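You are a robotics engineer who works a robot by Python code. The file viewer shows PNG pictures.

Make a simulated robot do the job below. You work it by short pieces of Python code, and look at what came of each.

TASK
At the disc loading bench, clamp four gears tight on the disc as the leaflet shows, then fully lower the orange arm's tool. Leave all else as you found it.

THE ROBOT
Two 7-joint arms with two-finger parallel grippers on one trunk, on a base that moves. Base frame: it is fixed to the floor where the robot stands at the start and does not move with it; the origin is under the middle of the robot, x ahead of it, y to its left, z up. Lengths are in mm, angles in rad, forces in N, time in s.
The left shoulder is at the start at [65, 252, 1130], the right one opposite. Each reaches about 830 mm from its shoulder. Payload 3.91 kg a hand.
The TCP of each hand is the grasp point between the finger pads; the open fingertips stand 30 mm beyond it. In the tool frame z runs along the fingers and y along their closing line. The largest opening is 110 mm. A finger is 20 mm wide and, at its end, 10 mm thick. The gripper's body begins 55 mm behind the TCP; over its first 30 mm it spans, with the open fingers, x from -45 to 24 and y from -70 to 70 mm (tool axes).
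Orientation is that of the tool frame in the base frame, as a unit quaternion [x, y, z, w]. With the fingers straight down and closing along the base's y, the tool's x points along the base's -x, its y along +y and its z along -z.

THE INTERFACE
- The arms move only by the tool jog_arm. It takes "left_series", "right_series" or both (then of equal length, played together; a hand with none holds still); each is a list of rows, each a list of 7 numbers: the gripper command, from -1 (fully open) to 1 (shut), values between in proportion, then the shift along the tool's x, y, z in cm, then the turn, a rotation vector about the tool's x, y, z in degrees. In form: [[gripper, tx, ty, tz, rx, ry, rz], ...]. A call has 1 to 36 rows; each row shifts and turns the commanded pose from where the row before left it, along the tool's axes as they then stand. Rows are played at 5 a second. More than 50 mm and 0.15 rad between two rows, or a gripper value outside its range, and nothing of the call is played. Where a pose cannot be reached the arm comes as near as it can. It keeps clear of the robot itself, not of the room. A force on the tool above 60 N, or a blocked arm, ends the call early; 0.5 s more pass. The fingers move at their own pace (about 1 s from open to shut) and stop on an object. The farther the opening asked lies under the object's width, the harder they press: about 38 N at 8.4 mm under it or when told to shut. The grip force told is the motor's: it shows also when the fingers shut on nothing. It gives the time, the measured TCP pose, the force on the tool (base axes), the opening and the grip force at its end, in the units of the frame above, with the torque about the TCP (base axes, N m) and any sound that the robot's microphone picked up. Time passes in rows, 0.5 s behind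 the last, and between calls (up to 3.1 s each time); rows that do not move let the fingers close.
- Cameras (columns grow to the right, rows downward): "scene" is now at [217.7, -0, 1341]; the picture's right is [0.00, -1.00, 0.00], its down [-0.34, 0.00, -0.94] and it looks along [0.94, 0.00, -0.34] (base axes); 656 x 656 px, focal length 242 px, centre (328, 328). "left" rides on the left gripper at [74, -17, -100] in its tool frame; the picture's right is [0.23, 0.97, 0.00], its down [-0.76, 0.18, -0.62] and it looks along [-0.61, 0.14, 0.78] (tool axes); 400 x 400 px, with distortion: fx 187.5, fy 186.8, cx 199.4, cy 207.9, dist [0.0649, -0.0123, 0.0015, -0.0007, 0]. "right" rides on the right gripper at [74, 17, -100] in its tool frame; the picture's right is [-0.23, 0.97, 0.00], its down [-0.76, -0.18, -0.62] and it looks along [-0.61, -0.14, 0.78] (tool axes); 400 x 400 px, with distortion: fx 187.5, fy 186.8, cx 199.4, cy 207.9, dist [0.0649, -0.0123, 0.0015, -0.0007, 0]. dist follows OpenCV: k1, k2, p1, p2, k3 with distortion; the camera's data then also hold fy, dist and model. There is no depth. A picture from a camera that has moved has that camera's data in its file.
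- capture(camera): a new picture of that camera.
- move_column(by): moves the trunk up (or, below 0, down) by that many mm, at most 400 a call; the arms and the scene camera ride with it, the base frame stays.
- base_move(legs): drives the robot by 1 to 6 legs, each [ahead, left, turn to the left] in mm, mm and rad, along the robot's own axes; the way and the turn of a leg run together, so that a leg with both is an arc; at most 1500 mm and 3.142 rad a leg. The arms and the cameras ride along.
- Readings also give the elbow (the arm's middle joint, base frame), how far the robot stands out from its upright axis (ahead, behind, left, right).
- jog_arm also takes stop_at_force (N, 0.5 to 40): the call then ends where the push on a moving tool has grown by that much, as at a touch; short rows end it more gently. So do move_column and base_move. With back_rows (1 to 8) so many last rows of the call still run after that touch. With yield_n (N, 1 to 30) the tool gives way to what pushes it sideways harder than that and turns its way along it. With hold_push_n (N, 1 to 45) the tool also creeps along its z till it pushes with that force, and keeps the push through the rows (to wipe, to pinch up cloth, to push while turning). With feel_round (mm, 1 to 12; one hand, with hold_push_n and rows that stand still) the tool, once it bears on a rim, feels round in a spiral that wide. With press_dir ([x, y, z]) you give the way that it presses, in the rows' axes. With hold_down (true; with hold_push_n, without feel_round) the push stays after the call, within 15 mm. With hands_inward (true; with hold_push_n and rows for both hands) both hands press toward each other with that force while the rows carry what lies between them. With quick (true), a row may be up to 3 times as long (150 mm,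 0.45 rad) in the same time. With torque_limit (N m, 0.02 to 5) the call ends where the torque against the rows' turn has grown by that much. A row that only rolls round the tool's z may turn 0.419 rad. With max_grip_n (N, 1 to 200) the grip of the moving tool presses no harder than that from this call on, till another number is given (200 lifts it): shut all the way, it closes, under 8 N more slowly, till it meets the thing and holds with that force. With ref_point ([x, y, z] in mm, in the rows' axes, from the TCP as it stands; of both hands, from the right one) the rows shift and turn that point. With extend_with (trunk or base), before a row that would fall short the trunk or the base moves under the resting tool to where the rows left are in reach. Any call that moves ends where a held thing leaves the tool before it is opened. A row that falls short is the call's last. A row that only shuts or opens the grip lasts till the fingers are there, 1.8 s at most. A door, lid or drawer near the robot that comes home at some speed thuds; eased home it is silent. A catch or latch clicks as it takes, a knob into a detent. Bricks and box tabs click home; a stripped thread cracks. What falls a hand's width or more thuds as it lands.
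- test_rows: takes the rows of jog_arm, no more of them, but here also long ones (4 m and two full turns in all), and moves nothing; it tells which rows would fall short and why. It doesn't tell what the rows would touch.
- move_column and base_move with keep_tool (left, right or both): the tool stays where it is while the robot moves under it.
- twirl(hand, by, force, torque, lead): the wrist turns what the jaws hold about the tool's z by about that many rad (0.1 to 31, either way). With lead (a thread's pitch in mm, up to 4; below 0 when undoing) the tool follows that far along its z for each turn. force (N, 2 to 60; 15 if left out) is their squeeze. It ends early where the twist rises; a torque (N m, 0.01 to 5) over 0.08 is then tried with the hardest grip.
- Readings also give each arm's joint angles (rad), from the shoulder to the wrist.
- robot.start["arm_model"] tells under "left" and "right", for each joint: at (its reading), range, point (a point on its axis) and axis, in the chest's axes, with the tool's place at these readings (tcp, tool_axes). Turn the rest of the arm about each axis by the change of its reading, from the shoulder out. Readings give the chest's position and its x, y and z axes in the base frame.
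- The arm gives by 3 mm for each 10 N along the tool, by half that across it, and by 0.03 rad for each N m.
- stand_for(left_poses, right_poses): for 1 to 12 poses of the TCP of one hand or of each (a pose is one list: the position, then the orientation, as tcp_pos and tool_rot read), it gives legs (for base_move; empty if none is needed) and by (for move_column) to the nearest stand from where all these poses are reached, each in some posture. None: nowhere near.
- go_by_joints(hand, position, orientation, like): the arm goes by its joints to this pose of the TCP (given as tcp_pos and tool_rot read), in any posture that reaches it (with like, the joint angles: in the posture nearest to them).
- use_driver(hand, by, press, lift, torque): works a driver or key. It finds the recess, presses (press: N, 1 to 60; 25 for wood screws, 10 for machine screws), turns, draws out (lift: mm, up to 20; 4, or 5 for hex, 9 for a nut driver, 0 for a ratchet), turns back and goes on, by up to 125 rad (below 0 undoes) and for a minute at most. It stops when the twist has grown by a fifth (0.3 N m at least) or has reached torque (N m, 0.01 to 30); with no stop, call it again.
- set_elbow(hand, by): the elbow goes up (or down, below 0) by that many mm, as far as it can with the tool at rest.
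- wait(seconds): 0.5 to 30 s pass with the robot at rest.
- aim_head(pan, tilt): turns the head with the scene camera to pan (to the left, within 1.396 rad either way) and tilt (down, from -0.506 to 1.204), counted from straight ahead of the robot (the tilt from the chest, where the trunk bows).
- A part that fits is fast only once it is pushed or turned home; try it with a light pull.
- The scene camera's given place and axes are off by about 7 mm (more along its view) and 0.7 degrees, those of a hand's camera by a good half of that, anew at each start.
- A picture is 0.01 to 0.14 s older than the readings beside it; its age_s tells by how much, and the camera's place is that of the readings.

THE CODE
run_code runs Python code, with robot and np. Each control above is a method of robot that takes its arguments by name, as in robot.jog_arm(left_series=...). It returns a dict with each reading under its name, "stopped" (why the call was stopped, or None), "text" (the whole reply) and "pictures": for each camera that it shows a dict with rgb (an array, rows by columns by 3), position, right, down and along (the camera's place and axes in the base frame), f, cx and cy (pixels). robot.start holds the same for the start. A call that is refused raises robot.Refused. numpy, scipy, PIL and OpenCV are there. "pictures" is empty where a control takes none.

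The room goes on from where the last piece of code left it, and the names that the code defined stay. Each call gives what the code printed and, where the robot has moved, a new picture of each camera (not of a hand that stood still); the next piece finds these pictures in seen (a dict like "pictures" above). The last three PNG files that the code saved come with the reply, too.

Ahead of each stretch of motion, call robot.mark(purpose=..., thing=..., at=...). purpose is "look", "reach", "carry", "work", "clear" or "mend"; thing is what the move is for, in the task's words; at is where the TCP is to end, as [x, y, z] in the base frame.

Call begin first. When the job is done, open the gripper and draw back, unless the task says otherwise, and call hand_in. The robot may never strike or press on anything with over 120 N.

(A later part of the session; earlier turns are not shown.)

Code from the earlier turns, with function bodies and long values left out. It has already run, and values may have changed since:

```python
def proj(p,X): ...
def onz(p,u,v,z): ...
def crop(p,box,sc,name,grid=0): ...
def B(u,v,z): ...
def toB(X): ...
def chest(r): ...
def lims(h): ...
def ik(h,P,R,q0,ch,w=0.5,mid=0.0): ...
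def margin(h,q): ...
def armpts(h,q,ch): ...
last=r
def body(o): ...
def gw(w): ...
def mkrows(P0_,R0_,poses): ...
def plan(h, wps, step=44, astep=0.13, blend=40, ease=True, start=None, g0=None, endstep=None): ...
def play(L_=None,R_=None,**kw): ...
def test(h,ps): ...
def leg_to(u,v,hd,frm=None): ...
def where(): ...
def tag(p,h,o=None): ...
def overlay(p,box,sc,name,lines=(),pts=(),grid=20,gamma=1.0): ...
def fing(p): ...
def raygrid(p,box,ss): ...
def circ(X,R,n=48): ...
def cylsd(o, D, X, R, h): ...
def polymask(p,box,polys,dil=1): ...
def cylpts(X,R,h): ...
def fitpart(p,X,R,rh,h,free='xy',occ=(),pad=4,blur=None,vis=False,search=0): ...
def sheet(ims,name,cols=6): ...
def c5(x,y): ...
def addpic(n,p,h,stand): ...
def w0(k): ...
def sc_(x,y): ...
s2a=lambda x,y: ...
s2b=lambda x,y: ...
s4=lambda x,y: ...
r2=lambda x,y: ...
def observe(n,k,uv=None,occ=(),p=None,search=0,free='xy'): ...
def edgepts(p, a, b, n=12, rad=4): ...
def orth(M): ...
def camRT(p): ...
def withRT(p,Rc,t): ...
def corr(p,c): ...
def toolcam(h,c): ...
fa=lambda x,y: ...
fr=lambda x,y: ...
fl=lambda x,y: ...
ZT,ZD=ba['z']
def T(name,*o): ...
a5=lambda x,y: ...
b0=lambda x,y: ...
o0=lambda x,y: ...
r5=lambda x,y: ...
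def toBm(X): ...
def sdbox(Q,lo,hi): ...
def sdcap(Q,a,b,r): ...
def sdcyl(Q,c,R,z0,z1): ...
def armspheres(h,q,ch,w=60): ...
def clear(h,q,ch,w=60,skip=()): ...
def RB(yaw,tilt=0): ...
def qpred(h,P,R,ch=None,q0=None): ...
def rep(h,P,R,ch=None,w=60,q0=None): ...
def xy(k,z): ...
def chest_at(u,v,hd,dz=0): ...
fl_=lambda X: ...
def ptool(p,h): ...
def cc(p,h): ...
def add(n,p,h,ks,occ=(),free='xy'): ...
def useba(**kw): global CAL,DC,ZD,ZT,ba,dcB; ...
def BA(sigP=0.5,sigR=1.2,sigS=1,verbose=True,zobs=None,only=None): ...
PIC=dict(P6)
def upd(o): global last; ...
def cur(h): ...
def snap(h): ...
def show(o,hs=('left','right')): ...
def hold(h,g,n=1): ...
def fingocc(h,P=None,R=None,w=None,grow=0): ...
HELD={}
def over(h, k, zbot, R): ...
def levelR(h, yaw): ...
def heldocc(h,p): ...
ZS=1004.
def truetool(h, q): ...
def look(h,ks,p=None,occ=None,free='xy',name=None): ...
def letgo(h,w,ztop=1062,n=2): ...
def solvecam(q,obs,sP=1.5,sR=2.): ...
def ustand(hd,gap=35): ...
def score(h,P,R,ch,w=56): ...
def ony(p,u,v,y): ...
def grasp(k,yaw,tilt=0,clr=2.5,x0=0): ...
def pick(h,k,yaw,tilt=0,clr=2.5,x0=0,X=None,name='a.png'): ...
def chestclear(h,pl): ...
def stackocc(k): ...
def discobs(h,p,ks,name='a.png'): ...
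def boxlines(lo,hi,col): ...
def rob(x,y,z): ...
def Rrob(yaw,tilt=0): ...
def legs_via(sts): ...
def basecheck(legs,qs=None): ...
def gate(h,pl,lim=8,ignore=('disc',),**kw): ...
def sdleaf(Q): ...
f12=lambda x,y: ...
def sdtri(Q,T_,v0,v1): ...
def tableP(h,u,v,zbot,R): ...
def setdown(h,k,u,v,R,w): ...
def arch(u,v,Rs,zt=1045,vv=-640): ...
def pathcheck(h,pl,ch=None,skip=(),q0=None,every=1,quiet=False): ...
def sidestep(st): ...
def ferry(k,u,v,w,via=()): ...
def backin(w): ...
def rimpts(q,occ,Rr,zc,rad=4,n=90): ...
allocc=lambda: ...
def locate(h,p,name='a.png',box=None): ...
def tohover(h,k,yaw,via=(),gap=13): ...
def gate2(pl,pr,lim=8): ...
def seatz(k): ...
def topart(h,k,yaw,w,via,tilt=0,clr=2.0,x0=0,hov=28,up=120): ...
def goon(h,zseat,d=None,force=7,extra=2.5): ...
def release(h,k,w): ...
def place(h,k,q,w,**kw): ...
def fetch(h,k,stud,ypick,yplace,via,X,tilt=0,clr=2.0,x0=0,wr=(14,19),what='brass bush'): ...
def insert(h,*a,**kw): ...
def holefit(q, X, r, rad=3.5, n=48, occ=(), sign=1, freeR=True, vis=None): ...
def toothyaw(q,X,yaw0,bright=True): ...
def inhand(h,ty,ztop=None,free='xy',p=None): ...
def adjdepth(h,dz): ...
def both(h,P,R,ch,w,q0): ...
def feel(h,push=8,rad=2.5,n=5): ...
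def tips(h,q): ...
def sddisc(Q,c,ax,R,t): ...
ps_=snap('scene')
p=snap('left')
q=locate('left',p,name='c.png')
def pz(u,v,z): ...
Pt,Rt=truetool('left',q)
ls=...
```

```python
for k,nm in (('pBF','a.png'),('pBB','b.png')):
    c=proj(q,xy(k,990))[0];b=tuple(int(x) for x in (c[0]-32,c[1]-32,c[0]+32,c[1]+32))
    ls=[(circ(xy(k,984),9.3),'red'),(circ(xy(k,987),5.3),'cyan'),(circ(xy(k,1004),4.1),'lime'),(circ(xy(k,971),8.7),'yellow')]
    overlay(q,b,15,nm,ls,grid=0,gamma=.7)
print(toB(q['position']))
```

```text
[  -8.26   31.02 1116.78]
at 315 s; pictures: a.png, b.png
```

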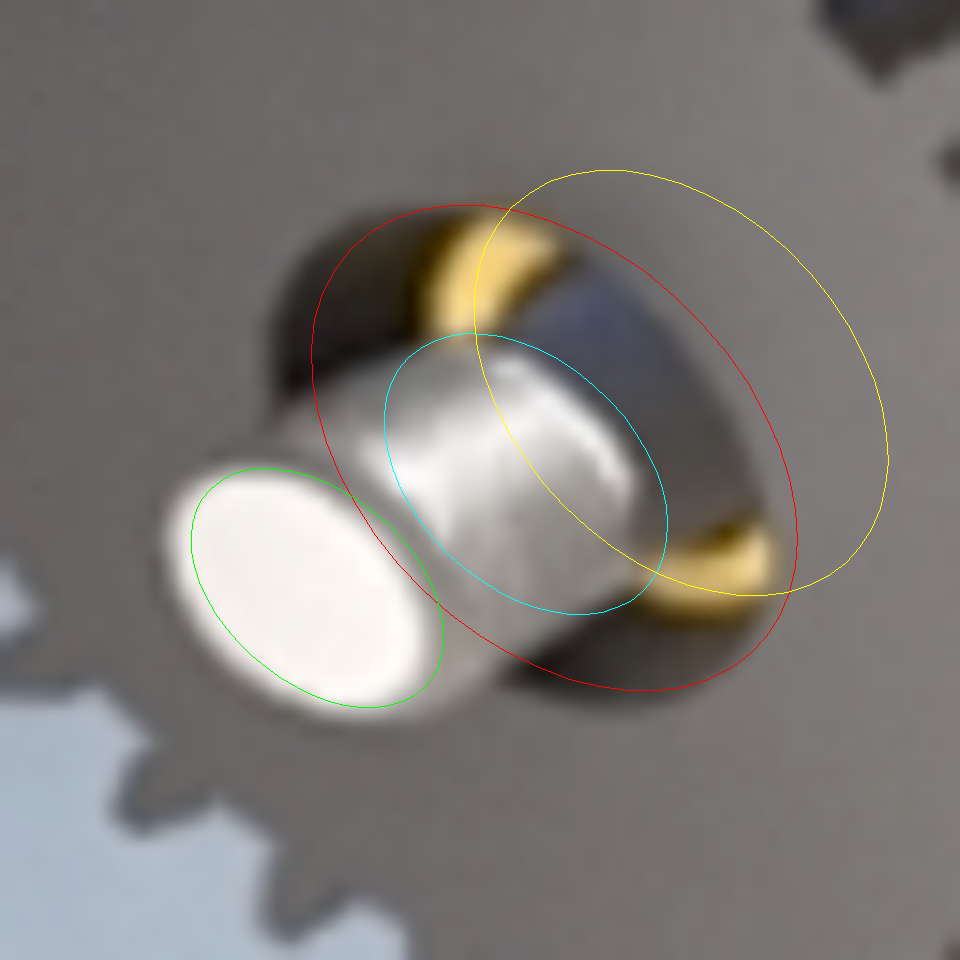

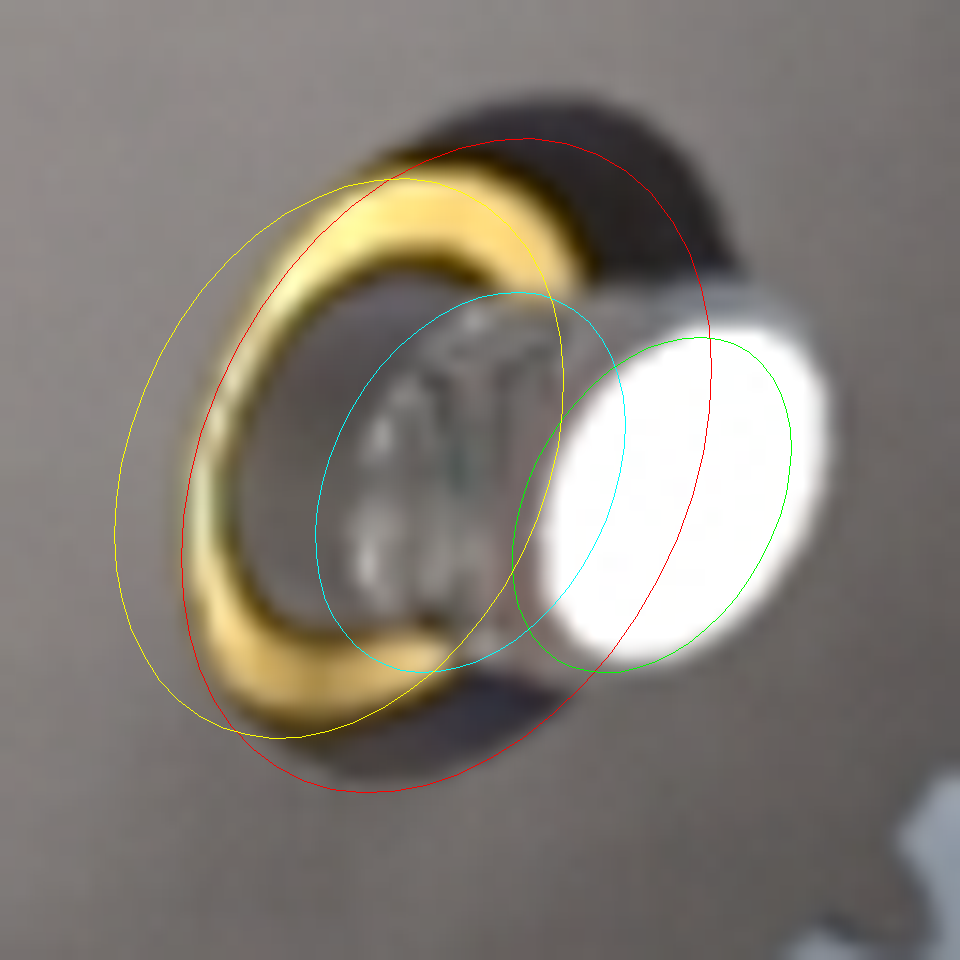

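```python
release('left','pRB',46)
p=snap('left');crop(p,(160,125,240,215),10,'a.png')
for yaw,tilt in ((0,.2),(-.3,.2),(0,.3),(-.3,.1)):
  for via in ([B(40,60,1075),B(190,200,1040)],[B(20,110,1070),B(200,200,1020)]):
    ps,Pg=topart('left','g1',yaw,50,via,tilt=tilt,clr=1.5,x0=2)
    print(yaw,tilt,len(ps));
    try: gate('left',ps);print(' ok',chestclear('left',ps))
    except Exception as e: print(' BAD',str(e)[:300])
```

```text
0 0.2 27
left rows 27 ikerr 0.0 marg 0.20 {'column': (42, 'hand', (34, -31, 1038)), 'orange': (10, 'fore', (34, -31, 1038)), 'disc': (2, 'fing', (34, -31, 1038)), 'wall': (24, 'hand', (431, 86, 890))}
chest clearance 60
 ok 59.51530850653111
0 0.2 27
left rows 27 ikerr 0.0 marg 0.06 {'column': (42, 'hand', (34, -31, 1038)), 'orange': (10, 'fore', (34, -31, 1038)), 'disc': (2, 'fing', (34, -31, 1038)), 'wall': (24, 'hand', (431, 86, 890))}
chest clearance 20
 ok 20.391315330539186
-0.3 0.2 25
left rows 25 ikerr 0.0 marg 0.18 {'column': (42, 'hand', (34, -31, 1038)), 'orange': (10, 'fore', (34, -31, 1038)), 'disc': (2, 'fing', (34, -31, 1038)), 'wall': (7, 'hand', (431, 88, 921))}
 BAD {'wall': (7, 'hand', (431, 88, 921))}every row is in reach
-0.3 0.2 24
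left rows 24 ikerr 0.0 marg 0.05 {'column': (42, 'hand', (34, -31, 1038)), 'orange': (10, 'fore', (34, -31, 1038)), 'disc': (3, 'fing', (34, -31, 1038)), 'wall': (7, 'hand', (431, 87, 890))}
 BAD {'wall': (7, 'hand', (431, 87, 890))}every row is in reach
0 0.3 27
left rows 27 ikerr 0.0 marg 0.16 {'column': (42, 'hand', (34, -31, 1038)), 'orange': (10, 'fore', (34, -31, 1038)), 'disc': (2, 'fing', (34, -31, 1038)), 'wall': (34, 'hand', (428, 87, 922))}
chest clearance 54
 ok 54.25675303126647
0 0.3 27
left rows 27 ikerr 0.0 marg 0.02 {'column': (42, 'hand', (34, -31, 1038)), 'orange': (10, 'fore', (34, -31, 1038)), 'disc': (2, 'fing', (34, -31, 1038)), 'wall': (34, 'hand', (428, 87, 921))}
chest clearance 17
 ok 17.08245825544671
-0.3 0.1 25
left rows 25 ikerr 0.0 marg 0.25 {'column': (42, 'hand', (34, -31, 1037)), 'orange': (10, 'fore', (34, -31, 1037)), 'disc': (2, 'fing', (34, -31, 1037)), 'wall': (-2, 'hand', (434, 87, 889))}
 BAD {'wall': (-2, 'hand', (434, 87, 889))}every row is in reach
-0.3 0.1 24
left rows 24 ikerr 0.0 marg 0.11 {'column': (42, 'hand', (34, -31, 1038)), 'orange': (10, 'fore', (34, -31, 1038)), 'disc': (3, 'fing', (34, -31, 1038)), 'wall': (-2, 'hand', (434, 87, 890))}
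 BAD {'wall': (-2, 'hand', (434, 87, 890))}every row is in reach
at 315 s; pictures: scene, left, a.png
```

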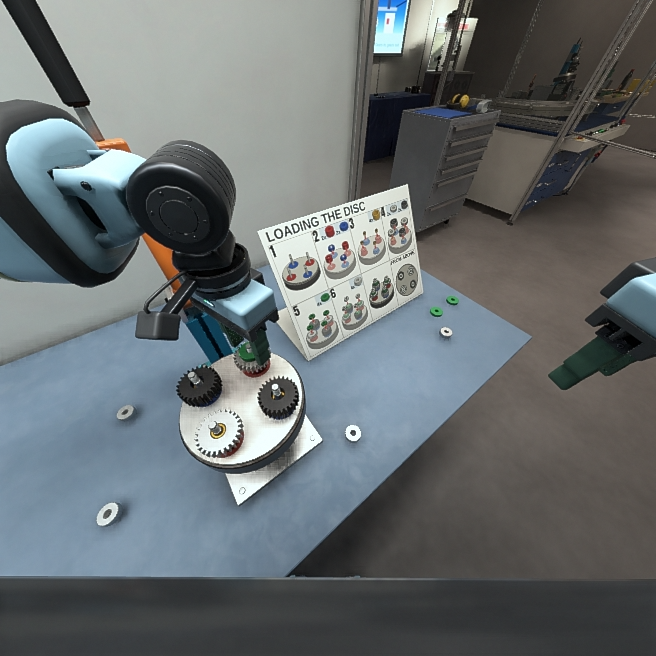

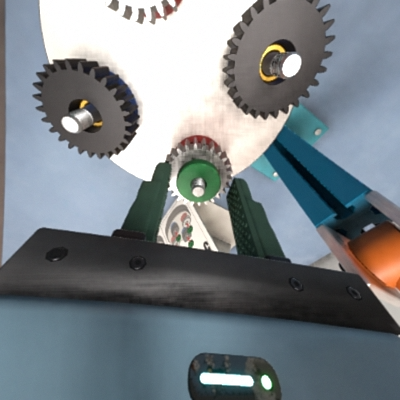

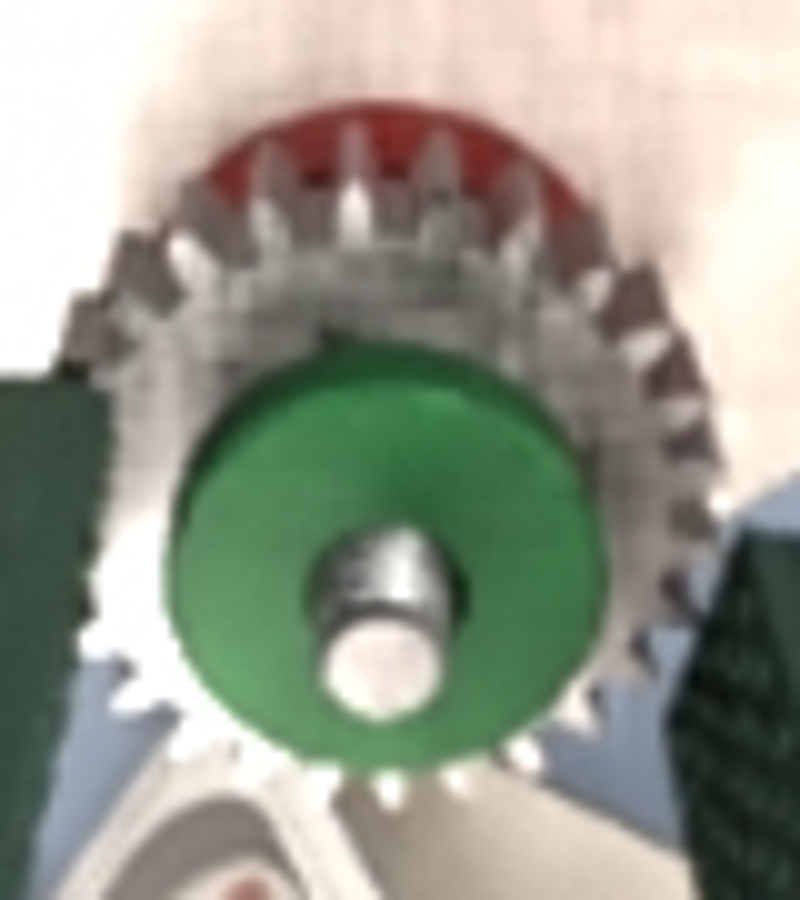

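```python
ps,Pg=topart('left','g1',0,50,[B(40,60,1075),B(190,200,1040)],tilt=.2,clr=1.5,x0=2)
gate('left',ps);assert chestclear('left',ps)>15
robot.mark(purpose='reach',thing='green washer',at=fl_(Pg))
o=play(L_=ps);show(o,['left'])
m=look('left',['g1'],name='a.png')
```

```text
left rows 27 ikerr 0.0 marg 0.20 {'column': (42, 'hand', (34, -31, 1038)), 'orange': (10, 'fore', (34, -31, 1038)), 'disc': (2, 'fing', (34, -31, 1038)), 'wall': (24, 'hand', (431, 86, 890))}
chest clearance 60
t 321.0 stopped None
left B [432.33  87.48 863.  ] read [432.33  87.48 863.  ] ytr -0.007 0.207 -0.005 F [-0.4, -0.1, 0.7] M [-0.06, -0.03, 0.01] w 49.4 g 0.0
   q [2.026, 0.696, -1.862, 0.874, 1.604, -1.182, 0.841] elbowB [ 160.83  282.54 1116.  ]
  >> stops so far: 1
left g1 B [435.84  87.03 808.81] moved [0.83 0.11 0.  ] [17.3   5.7   6.5  10.58]
at 321 s; pictures: scene, left, a.png
```

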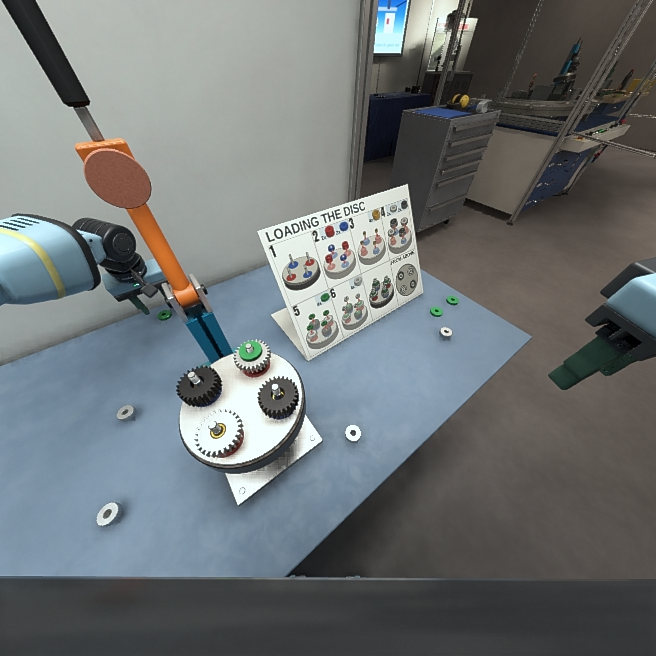

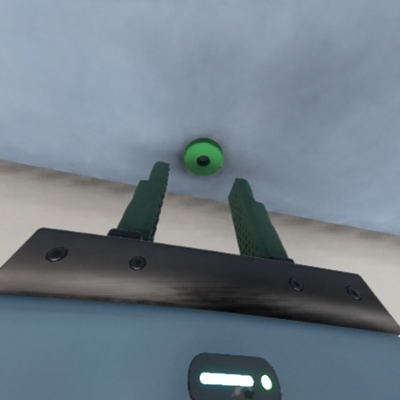

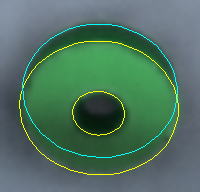

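```python
o=pick('left','g1',0,.2,1.3,4,m['g1'],name='c.png')
print(HELD)
for yaw in(-1.5,-1.2,-.9):
  for via in ([B(190,200,1040)],[B(200,190,1030)]):
    ps,Rl=tohover('left','pBB',yaw,via)
    try: gate('left',ps);print(' ok',yaw,chestclear('left',ps))
    except Exception as e: print(' BAD',yaw,str(e)[:300])
```

```text
t 323.4 stopped None
left B [433.58  83.04 833.5 ] read [433.48  83.05 833.5 ] ytr -0.001 0.199 -0.005 F [0.6, -0.3, -0.3] M [0.03, 0.02, 0.03] w 32.2 g 38.0
   q [1.96, 0.651, -1.845, 0.784, 1.607, -1.15, 0.81] elbowB [ 159.67  263.5  1098.7 ]
  >> stops so far: 1
left green top in tool [ 3.85 -0.16 25.15] [17.3   5.7   6.5  11.16]
tcp [435.12  84.99 834.22] aim [434.59  87.03 834.44]
{'left': {'ty': 'green', 'top': array([ 3.85, -0.16, 25.15]), 'axis': array([0.2 , 0.  , 0.98]), 'h': 6.5}}
left rows 21 ikerr 0.0 marg 0.17 {'wall': (21, 'hand', (435, 84, 853)), 'orange': (24, 'hand', (37, 56, 1069)), 'column': (49, 'fing', (60, 78, 1065)), 'disc': (13, 'fing', (32, 51, 1048))}
chest clearance 70
 ok -1.5 69.79829486788228
left rows 22 ikerr 0.0 marg 0.17 {'wall': (21, 'hand', (435, 84, 853)), 'orange': (24, 'hand', (36, 55, 1069)), 'column': (47, 'fing', (59, 74, 1064)), 'disc': (13, 'fing', (32, 51, 1048))}
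chest clearance 70
 ok -1.5 69.82355652723845
left rows 19 ikerr 0.0 marg 0.15 {'wall': (21, 'hand', (435, 84, 853)), 'orange': (35, 'hand', (36, 55, 1069)), 'column': (54, 'fing', (59, 77, 1065)), 'disc': (13, 'fing', (31, 51, 1048))}
chest clearance 53
 ok -1.2 52.64772545554249
left rows 19 ikerr 0.0 marg 0.15 {'wall': (21, 'hand', (435, 84, 853)), 'orange': (35, 'hand', (36, 55, 1069)), 'column': (52, 'fing', (61, 75, 1063)), 'disc': (13, 'fing', (31, 51, 1048))}
chest clearance 53
 ok -1.2 52.633648048753194
left rows 17 ikerr 0.0 marg 0.15 {'wall': (21, 'hand', (435, 84, 853)), 'orange': (52, 'hand', (35, 55, 1069)), 'column': (61, 'fing', (58, 76, 1065)), 'disc': (13, 'fing', (31, 51, 1048))}
chest clearance 30
 ok -0.9 29.665559389640094
left rows 17 ikerr 0.0 marg 0.15 {'wall': (21, 'hand', (435, 84, 853)), 'orange': (52, 'hand', (36, 55, 1069)), 'column': (59, 'fing', (59, 74, 1064)), 'disc': (13, 'fing', (31, 51, 1048))}
chest clearance 30
 ok -0.9 30.069972831696617
at 323 s; pictures: scene, left, c.png
```

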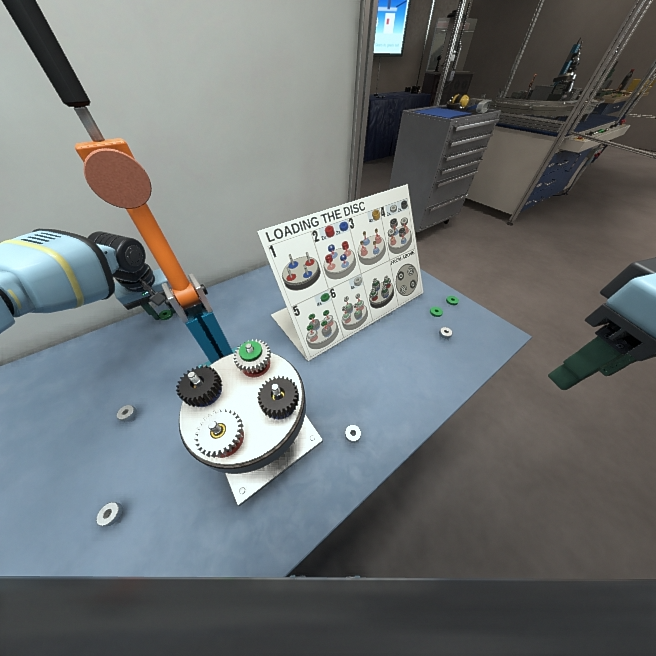

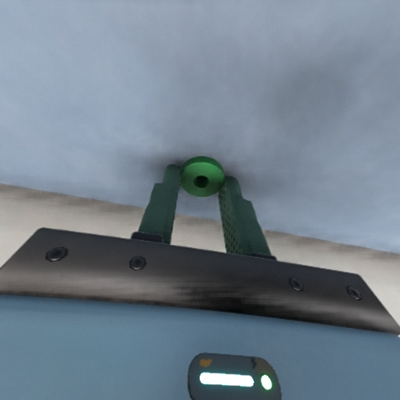

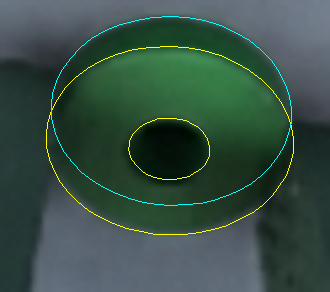

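```python
ps,Rl=tohover('left','pBB',-1.2,[B(190,200,1040)]);gate('left',ps);assert chestclear('left',ps)>15
robot.mark(purpose='carry',thing='green washer to its stud',at=fl_(over('left','pBB',985,Rl)))
o=play(L_=ps);show(o,['left'])
p=snap('left');q=locate('left',p);tips('left',q)
Pt,Rt=truetool('left',q);hd=HELD['left'];X=Pt+Rt.apply(hd['top']);c=proj(q,X)[0];b=tuple(int(x) for x in(c[0]-35,c[1]-35,c[0]+35,c[1]+35))
overlay(q,b,10,'b.png',[(circ(X,17.3),'cyan'),(circ(X,5.7),'cyan'),(circ(X-[0,0,6.5],17.3),'yellow'),(circ(xy('pBB',ZS),4.1),'lime')],grid=0)
```

```text
left rows 19 ikerr 0.0 marg 0.15 {'wall': (21, 'hand', (435, 84, 853)), 'orange': (35, 'hand', (36, 55, 1069)), 'column': (54, 'fing', (59, 77, 1065)), 'disc': (13, 'fing', (31, 51, 1048))}
chest clearance 53
t 327.5 stopped None
left B [  30.46   49.   1048.4 ] read [  30.46   49.   1048.4 ] ytr -1.191 0.193 0.002 F [1.5, -0.7, 0.2] M [0.02, 0.0, 0.0] w 32.2 g 38.3
   q [2.522, 0.911, -1.7, 2.356, 1.799, -1.421, 0.885] elbowB [ 137.76  366.12 1227.1 ]
  >> stops so far: 1
rim 36 corr [-0.7  -0.22  0.02 -0.09 -0.22 -0.15] med res 0.12 world [-0.65 -0.29 -0.15]
circle [ -50.02   50.72 1004.  ] r 3.91 n 21 med 0.06
   tip pRF off [-0.51 -0.05  0.  ]
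circle [ -50.74  -31.51 1004.  ] r 3.93 n 32 med 0.08
   tip pBF off [-0.81 -0.74  0.  ]
at 328 s; pictures: scene, left, a.png, b.png
```

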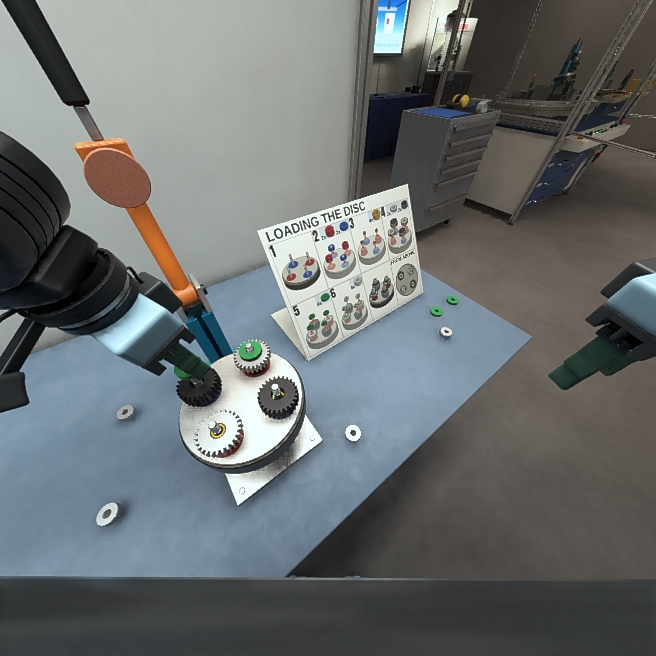

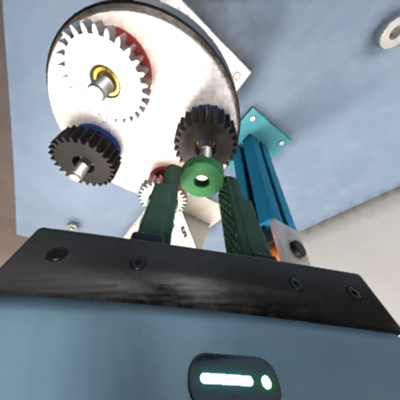

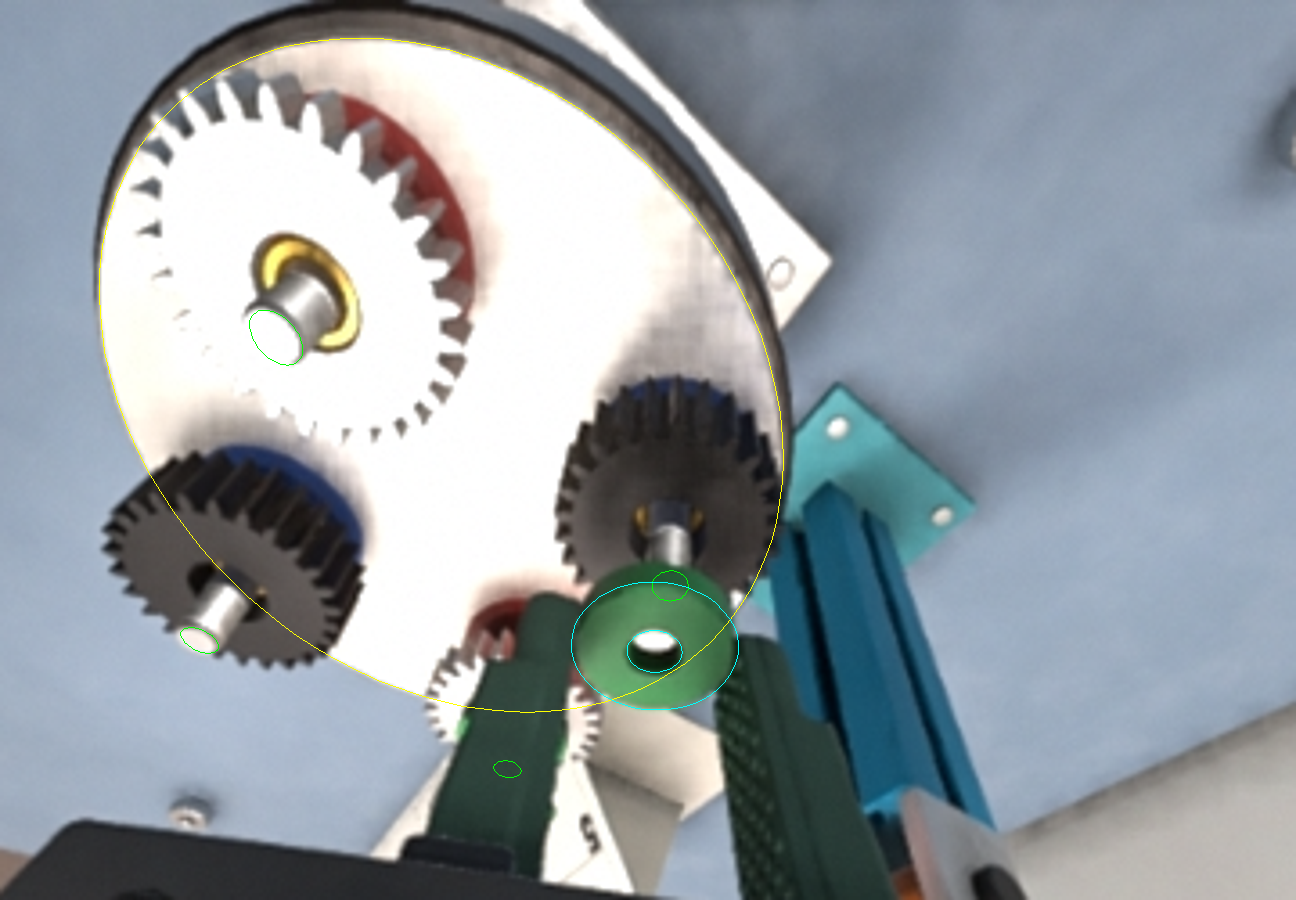

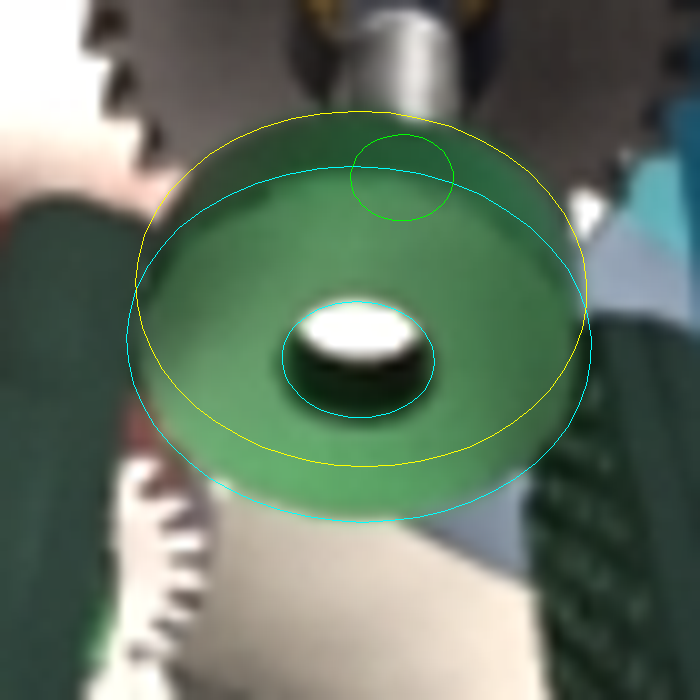

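```python
o,zb=insert('left','pBB',984,q,dxy=(-.3,-.1))
p=snap('left');crop(p,(160,125,240,215),10,'a.png')
```

```text
shift [ 0.14  4.1  -8.18] turn [-5.43  0.21  0.  ]
t 329.9 stopped stopped in row 7 (left hand): the force on the tool changed by as much as was asked; the commanded pose now lies on the row's line, as far along as the tool got
left B [  30.98   53.77 1017.2 ] read [  30.98   53.77 1017.2 ] ytr -1.194 0.201 -0.004 F [0.3, -0.6, 1.0] M [-0.02, -0.02, 0.0] w 32.2 g 38.2
   q [2.457, 0.937, -1.731, 2.403, 1.702, -1.381, 0.909] elbowB [ 143.12  370.17 1213.  ]
  >> stops so far: 1
  >> stopped in row 7 (left hand): the force on the tool changed by as much as was asked; the commanded pose now lies on the row's line, as far along as the tool got
bottom at [ 31.43  52.57 985.29] seat 984
at 330 s; pictures: scene, left, a.png
```

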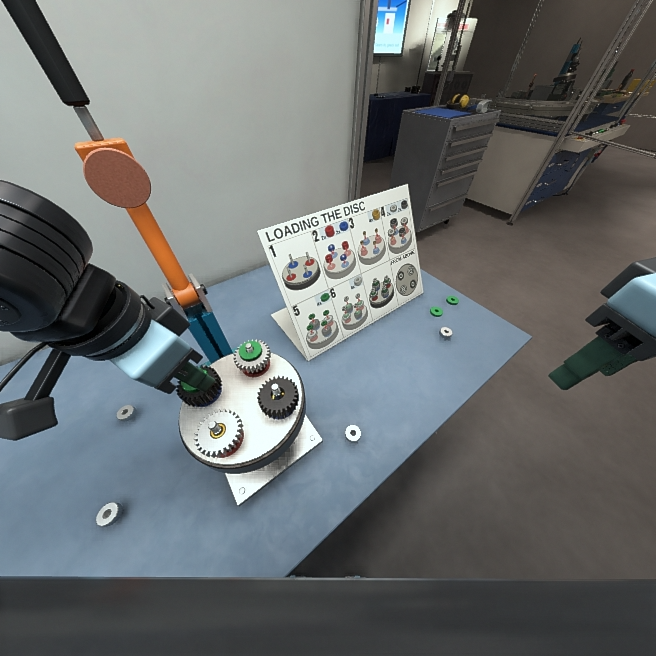

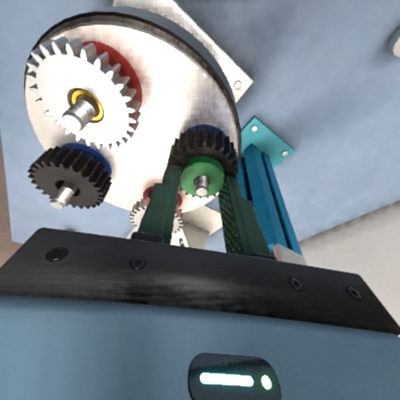

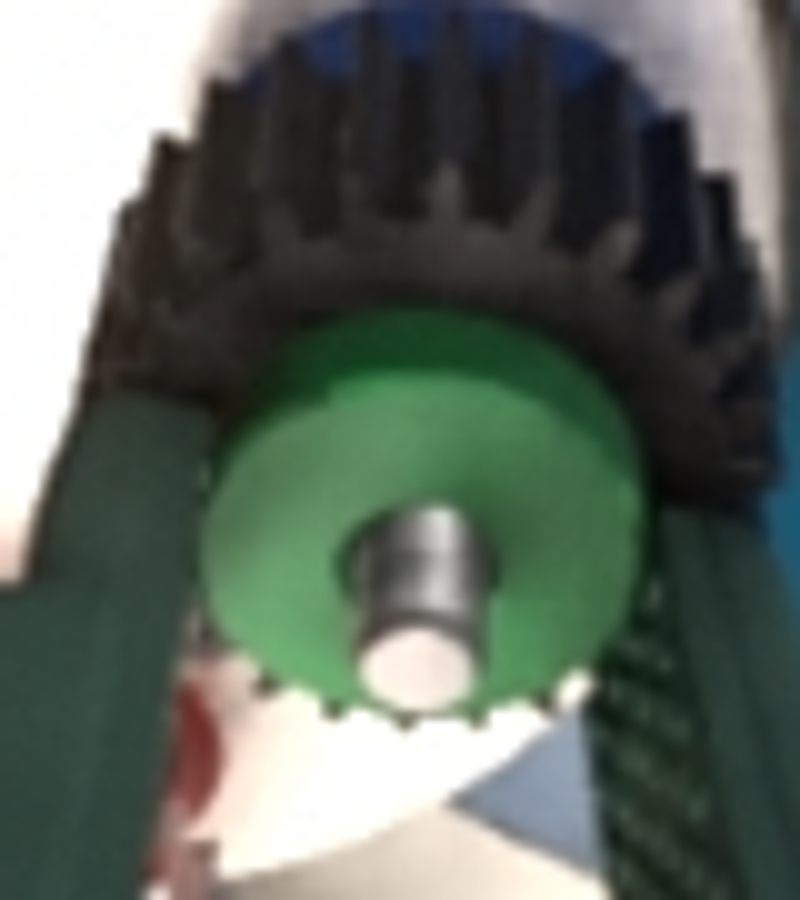

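```python
release('left','pBB',46)
am=robot.start['arm_model']
for h in('left','right'):
    print(h,am[h].keys() if isinstance(am[h],dict) else type(am[h]))
    for k,v in am[h].items(): print(' ',k,v)
print(last['text'])
```

```text
left dict_keys(['at', 'range', 'point', 'axis', 'slides', 'tcp', 'tool_axes'])
  at [2.96025, 0.26128, -1.51076, 1.31528, 2.41693, -2.0101, 1.28229]
  range [[-1.15192, 2.96706], [-0.40143, 2.56563], [-2.56563, 2.56563], [0.03491, 2.51327], [-2.86234, 2.86234], [-2.00713, 2.00713], [-3.00197, 3.00197]]
  point [[20.0, 182.0, 0.0], [20.0, 252.0, 0.0], [37.4, 277.8, 94.9], [77.6, 309.1, 324.2], [85.9, 238.6, 398.5], [92.5, 57.3, 502.1], [117.9, 57.3, 453.3]]
  axis [[0.0, -1.0, 0.0], [-0.9836, 0.0, 0.1803], [-0.1742, -0.2584, -0.9502], [0.9846, -0.058, -0.1647], [-0.0319, 0.8677, -0.4961], [-0.851, -0.2839, -0.4418], [-0.4608, 0.0004, 0.8875]]
  slides [False, False, False, False, False, False, False]
  tcp [180.1, 57.3, 333.5]
  tool_axes [[-0.8875, 0.0006, -0.4608], [0.0007, 1.0, 0.0], [0.4608, -0.0004, -0.8875]]
right dict_keys(['at', 'range', 'point', 'axis', 'slides', 'tcp', 'tool_axes'])
  at [0.34296, 2.34625, 0.85294, 1.84481, -0.62378, 1.81287, -2.33508]
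  range [[-1.15192, 2.96706], [-0.40143, 2.56563], [-2.56563, 2.56563], [0.03491, 2.51327], [-2.86234, 2.86234], [-2.00713, 2.00713], [-3.00197, 3.00197]]
  point [[20.0, -182.0, 0.0], [20.0, -252.0, 0.0], [-3.5, -323.3, 65.8], [-45.2, -473.8, 241.2], [-0.6, -421.3, 317.5], [100.9, -274.9, 426.6], [126.2, -274.9, 377.8]]
  axis [[0.0, -1.0, 0.0], [-0.9418, 0.0, -0.3362], [-0.2354, -0.7141, 0.6593], [-0.8673, 0.4605, 0.1892], [0.486, 0.7008, 0.5221], [-0.6409, 0.692, -0.3323], [0.4603, 0.0001, -0.8878]]
  slides [False, False, False, False, False, False, False]
  tcp [188.4, -274.9, 257.9]
  tool_axes [[-0.8878, 0.0, -0.4603], [0.0, 1.0, 0.0001], [0.4603, 0.0001, -0.8878]]
t: 330.4
left_tcp_pos: [661.3, -222.3, 1017.2]
left_tool_rot: [0.495, 0.863, -0.051, 0.083]
left_wrist_force: [-0.7, 0.5, 0.1]
left_mean force: [0.43, 0.32, 0.07]
left_moment: [-0.01, -0.01, -0.02]
left_width: 46.3
left_gripper_force: 0.1
left_joint angles: [2.456, 0.935, -1.731, 2.396, 1.71, -1.382, 0.902]
left_elbow: [723.7, 106.9, 1216.3]
right_tcp_pos: [418.9, -627.6, 1079.2]
right_tool_rot: [0.104, 0.995, 0.0, 0.001]
right_wrist_force: [-0.6, 0.7, 0.0]
right_mean force: [-0.07, 0.14, -0.04]
right_moment: [0.04, -0.04, 0.01]
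right_width: 52.5
right_gripper_force: 0.0
right_joint angles: [2.363, 1.187, -1.415, 2.297, 1.963, -1.819, 0.881]
right_elbow: [172.9, -789.5, 1182.6]
left joints allow a turn about the tool's z of: [3.84, -2.094]
trunk travel left (down, up): [-395.0, 120.0]
robot x, y, heading: [253.7, -208.9, -0.491]
stands out: [412.0, 293.0, 570.0, 616.0]
chest position: [289.4, -229.0, 1140.1]
chest axes: [[0.7827, -0.4207, -0.4587], [0.4735, 0.8808, 0.0], [0.4041, -0.2172, 0.8886]]
head pan, tilt: [0.002, 0.852]
stops so far: 1
at 330 s; pictures: scene, left
```

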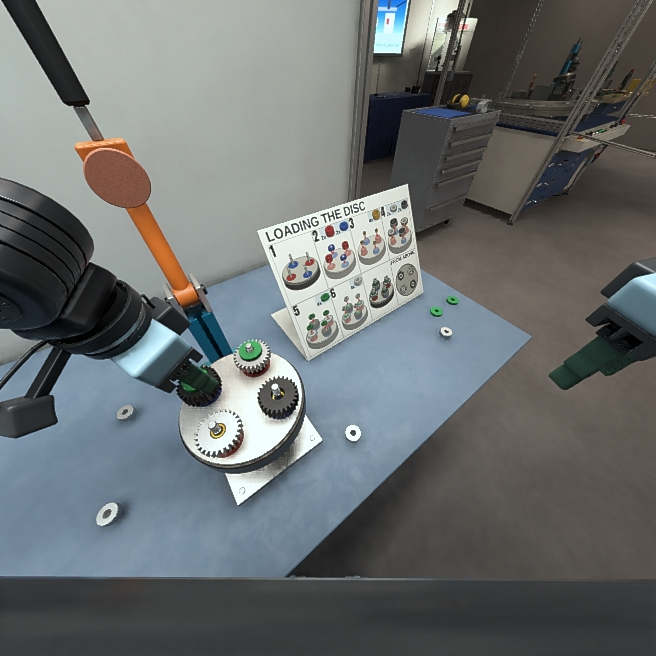

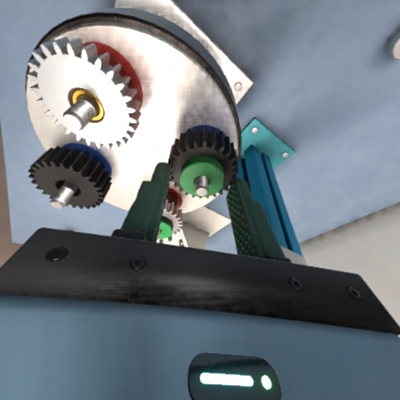

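```python
SD=(-400,20,0);chD=chest_at(*SD)
for yaw in(-1.2,-.8,-.4):
    ps,Pg=topart('left','nutL2',yaw,46,[B(110,160,1045)],tilt=0,clr=3.5)
    try: gate('left',ps);print(' ok',yaw,chestclear('left',ps))
    except Exception as e: print(' BAD',yaw,str(e)[:300])
print('from D');rep('left',*grasp('nutL2',-.4,0,3.5),chD);rep('left',*grasp('nutL',-.4,0,3.5),chD)
rep('right',*grasp('nutR',.8,0,3.5),chD);rep('right',*grasp('nut4',0,0,3.5),chD);rep('right',*grasp('g3',0,0,1.5),chD);rep('right',*grasp('g4',0,0,1.5),chD)
for h,k in(('left','pBB'),('left','pRF'),('right','pRB'),('right','pBF'),('left','pRB'),('right','pRF')):
    print(h,k)
    for yaw in(-1.5,0,1.5): rep(h,xy(k,1022),RB(yaw,0),chD,w=36)
```

```text
left rows 12 ikerr 0.0 marg 0.14 {'column': (48, 'hand', (31, 52, 1038)), 'orange': (40, 'hand', (36, 58, 1062)), 'disc': (3, 'fing', (31, 52, 1038))}
chest clearance 55
 ok -1.2 54.5741127627879
left rows 12 ikerr 0.0 marg 0.14 {'column': (48, 'hand', (31, 52, 1038)), 'orange': (40, 'hand', (36, 58, 1062)), 'disc': (3, 'fing', (31, 52, 1038))}
chest clearance 53
 ok -0.8 52.88376122185137
left rows 15 ikerr 0.0 marg 0.14 {'column': (48, 'hand', (31, 52, 1038)), 'orange': (40, 'hand', (34, 55, 1063)), 'disc': (3, 'fing', (31, 52, 1038))}
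chest clearance 50
 ok -0.4 50.20857265024562
from D
left [181.7  212.2  835.25] err 0.0 [ 1.87  0.55 -1.6   1.39  1.44 -1.42  0.45] marg 0.59 elbow [ -40.35  420.79 1074.8 ] {}
left [ 16.9  259.37 835.25] err 0.0 [ 1.79  0.96 -1.61  2.12  1.31 -1.43  0.77] marg 0.40 elbow [-126.83  527.94 1074.95] {}
right [-118.4  -126.13  835.25] err 0.0 [ 1.84  0.71 -1.82  2.49  1.17 -1.47  1.02] marg 0.02 elbow [ -71.14 -428.19 1067.88] {'disc': (34, 'hand')}
right [ -70.28 -482.44  835.25] err 0.0 [ 0.94  1.74 -0.92  2.07  1.48 -1.1   0.41] marg 0.44 elbow [-332.17 -564.2  1166.82] {}
right [  -4.9  -534.01  833.25] err 0.0 [ 1.08  1.54 -0.9   1.74  1.49 -1.29  0.2 ] marg 0.72 elbow [-299.08 -563.83 1112.02] {'leaf': (61, 'fing')}
right [  -3.73 -612.02  833.25] err 0.0 [ 1.11  1.52 -0.91  1.47  1.56 -1.29 -0.06] marg 0.72 elbow [-296.2  -563.35 1109.29] {'leaf': (59, 'fing')}
left pBB
left [  32.04   50.35 1022.  ] err 0.0 [ 2.3   0.34 -1.61  1.84  1.81 -1.55 -0.01] marg 0.45 elbow [ -20.45  354.51 1209.86] {'column': (31, 'hand'), 'orange': (50, 'hand'), 'disc': (-14, 'fing')}
left [  32.04   50.35 1022.  ] err 0.0 [ 2.3   0.34 -1.61  1.84  1.81 -1.55  1.49] marg 0.46 elbow [ -20.62  354.44 1210.59] {'column': (57, 'hand'), 'orange': (53, 'fore'), 'disc': (-14, 'fing')}
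left [  32.04   50.35 1022.  ] err 0.0 [ 2.41  0.33 -1.73  1.84  1.89 -1.45  2.96] marg 0.04 elbow [ -28.93  351.62 1240.06] {'column': (34, 'hand'), 'orange': (53, 'fore'), 'disc': (-14, 'fing')}
left pRF
left [ -49.51   50.77 1022.  ] err 0.0 [ 2.32  0.35 -1.56  2.11  1.84 -1.53  0.25] marg 0.41 elbow [ -23.31  358.27 1216.76] {'disc': (-14, 'fing')}
left [ -49.51   50.77 1022.  ] err 0.0 [ 2.33  0.35 -1.57  2.11  1.84 -1.52  1.75] marg 0.41 elbow [ -23.89  358.25 1218.84] {'disc': (-14, 'fing')}
left [ -49.51   50.77 1022.  ] err 0.0 [ 2.84  0.23 -2.06  2.11  2.2  -1.03  3.  ] marg 0.00 elbow [ -92.38  320.6  1355.6 ] {'disc': (-14, 'fing')}
right pRB
right [  31.67  -31.29 1022.  ] err 0.0 [ 2.4   0.39 -1.72  1.88  1.88 -1.46  2.95] marg 0.05 elbow [ -33.86 -331.87 1236.96] {'column': (34, 'hand'), 'orange': (53, 'fore'), 'disc': (-14, 'fing')}
right [  31.67  -31.29 1022.  ] err 0.0 [ 2.3   0.4  -1.61  1.88  1.81 -1.56  1.48] marg 0.45 elbow [ -26.31 -334.46 1209.41] {'column': (58, 'hand'), 'orange': (53, 'fore'), 'disc': (-14, 'fing')}
right [  31.67  -31.29 1022.  ] err 0.0 [ 2.3   0.4  -1.61  1.88  1.81 -1.56 -0.02] marg 0.45 elbow [ -26.15 -334.52 1208.71] {'column': (31, 'hand'), 'orange': (50, 'hand'), 'disc': (-14, 'fing')}
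right pBF
right [ -49.93  -30.76 1022.  ] err 0.0 [ 2.83  0.29 -2.06  2.15  2.16 -1.05  3.  ] marg 0.00 elbow [ -93.67 -302.89 1350.94] {'disc': (-14, 'fing')}
right [ -49.93  -30.76 1022.  ] err 0.0 [ 2.33  0.41 -1.57  2.15  1.85 -1.53  1.73] marg 0.36 elbow [ -29.84 -338.73 1217.09] {'disc': (-14, 'fing')}
right [ -49.93  -30.76 1022.  ] err 0.0 [ 2.32  0.41 -1.56  2.15  1.84 -1.53  0.23] marg 0.36 elbow [ -29.31 -338.76 1215.14] {'disc': (-14, 'fing')}
left pRB
left [  31.67  -31.29 1022.  ] err 0.0 [ 2.29  0.1  -1.6   1.63  1.81 -1.55  0.03] marg 0.45 elbow [  -9.93  274.56 1210.46] {'column': (34, 'hand'), 'orange': (53, 'fore'), 'disc': (-14, 'fing')}
left [  31.67  -31.29 1022.  ] err 0.0 [ 2.3   0.1  -1.6   1.63  1.82 -1.55  1.53] marg 0.46 elbow [ -10.12  274.49 1211.24] {'column': (58, 'hand'), 'orange': (53, 'fore'), 'disc': (-14, 'fing')}
left [  31.67  -31.29 1022.  ] err 0.0 [ 2.41  0.09 -1.72  1.63  1.92 -1.44  2.99] marg 0.01 elbow [ -19.62  271.53 1242.68] {'column': (31, 'hand'), 'orange': (50, 'hand'), 'disc': (-14, 'fing')}
right pRF
right [ -49.51   50.77 1022.  ] err 0.0 [ 2.84  0.04 -2.03  1.95  2.29 -1.01  3.  ] marg 0.00 elbow [ -90.75 -217.76 1358.5 ] {'disc': (-14, 'fing')}
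right [ -49.51   50.77 1022.  ] err 0.0 [ 2.33  0.16 -1.57  1.95  1.84 -1.51  1.78] marg 0.49 elbow [ -13.84 -255.67 1221.65] {'disc': (-14, 'fing')}
right [ -49.51   50.77 1022.  ] err 0.0 [ 2.32  0.16 -1.56  1.95  1.84 -1.52  0.28] marg 0.49 elbow [ -13.21 -255.7  1219.4 ] {'disc': (-14, 'fing')}
at 330 s; pictures: scene
```

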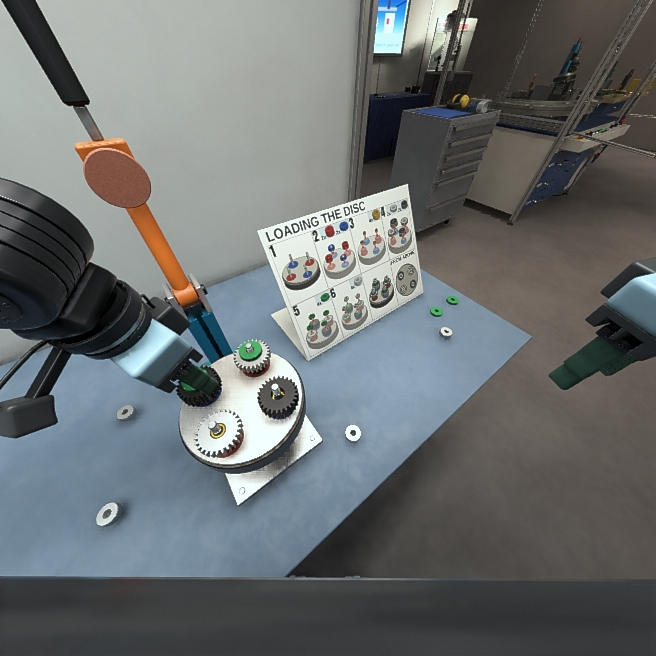

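```python
ps,Pg=topart('left','nutL2',-.8,46,[B(110,160,1045)],tilt=0,clr=3.5,hov=24)
gate('left',ps);assert chestclear('left',ps)>15
robot.mark(purpose='reach',thing='knurled nut',at=fl_(Pg))
o=play(L_=ps);show(o,['left'])
m=look('left',['nutL2'],name='a.png')
p=PIC['left'];q=cc(p,'left');c=proj(q,m['nutL2'])[0];b=tuple(int(x) for x in(c[0]-35,c[1]-35,c[0]+35,c[1]+35));crop(p,b,12,'b.png')
```

```text
left rows 12 ikerr 0.0 marg 0.14 {'column': (48, 'hand', (31, 52, 1038)), 'orange': (40, 'hand', (36, 59, 1063)), 'disc': (3, 'fing', (31, 52, 1038))}
chest clearance 53
t 333.2 stopped None
left B [182.21 212.56 857.  ] read [182.21 212.56 857.  ] ytr -0.804 -0.008 -0.001 F [-0.2, -0.1, 0.4] M [-0.01, 0.01, -0.04] w 46.3 g 0.1
   q [2.133, 1.381, -1.946, 2.094, 1.443, -1.319, 0.564] elbowB [  93.98  496.03 1128.1 ]
  >> stops so far: 1
left nutL2 B [183.48 213.44 816.71] moved [1.79 1.24 0.  ] [14.4   5.75 14.5  10.78]
at 333 s; pictures: scene, left, a.png, b.png
```

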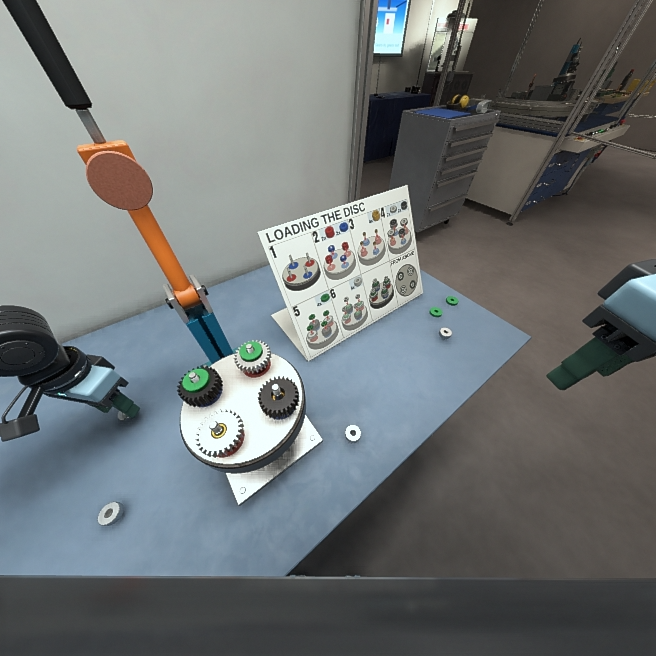

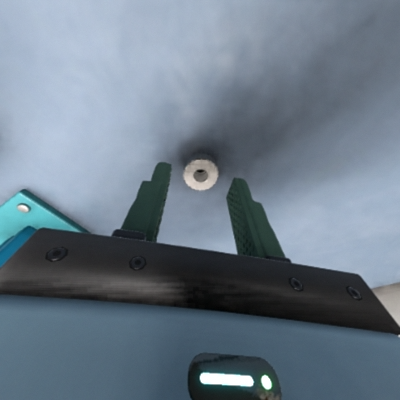

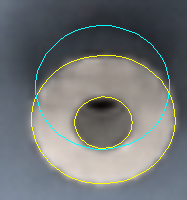

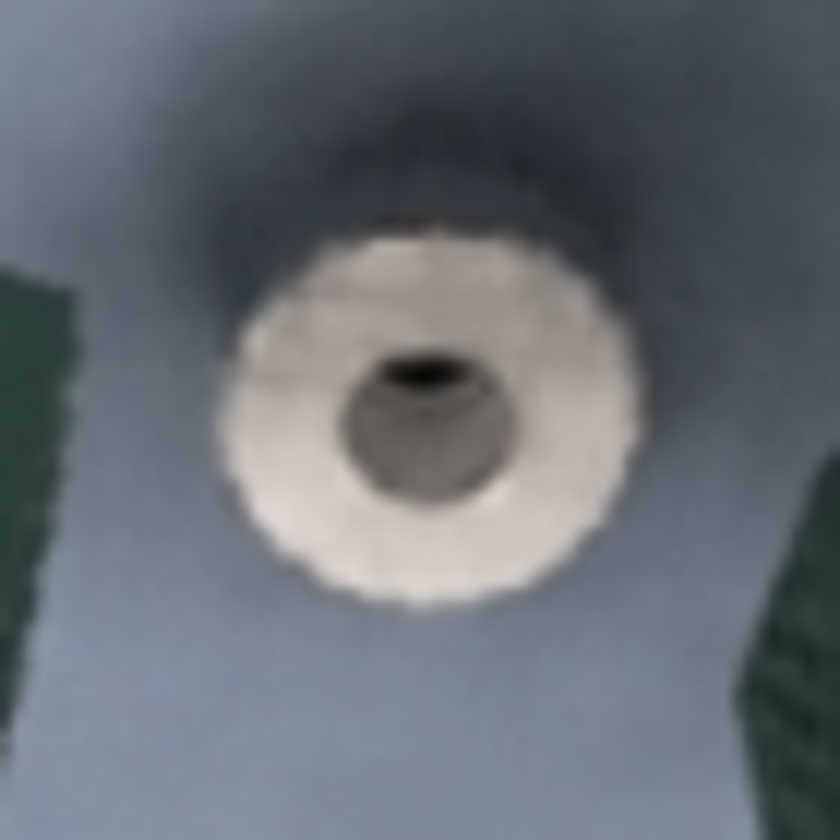

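```python
o=pick('left','nutL2',-.8,0,3.5,0,m['nutL2'],name='c.png')
print(HELD)
P,R=cur('left');ps=plan('left',[(P+[0,0,60],),(rob(360,380,1040),)],blend=45);gate('left',ps)
qL=ik('left',ps[-1][0],ps[-1][1],np.array(last['left_joint angles']),chest(last),.5,.3)[0]
legs=legs_via([SD]);print(legs);basecheck(legs,{'left':qL})
legs2=legs_via([(-420,70,-.3),SD]);print(legs2);basecheck(legs2,{'left':qL})
```

```text
t 335.4 stopped None
left B [181.1  211.92 834.4 ] read [181.2 211.9 834.6] ytr -0.797 -0.000 0.000 F [-0.1, 0.2, 0.5] M [0.02, -0.02, -0.02] w 28.8 g 38.0
   q [2.079, 1.361, -1.963, 2.075, 1.396, -1.253, 0.586] elbowB [  99.11  492.52 1124.6 ]
  >> stops so far: 1
left nut top in tool [ 0.78  0.52 18.53] [14.4   5.75 14.5  12.85]
tcp [181.24 210.61 835.24] aim [183.48 213.44 835.25]
{'left': {'ty': 'nut', 'top': array([ 0.78,  0.52, 18.53]), 'axis': array([ 0., -0.,  1.]), 'h': 14.5}}
left rows 8 ikerr 0.0 marg 0.19 {}
[[5.445033625060299, -113.75039675086528, 0.641]]
base path {'leg': 446, 'top': 51}
[[-18.582023330452007, -74.6181436226033, 0.34099999999999997], [27.34977451676983, -46.6244362919246, 0.3]]
base path {'leg': 446, 'top': 47}
at 335 s; pictures: scene, left, c.png
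```

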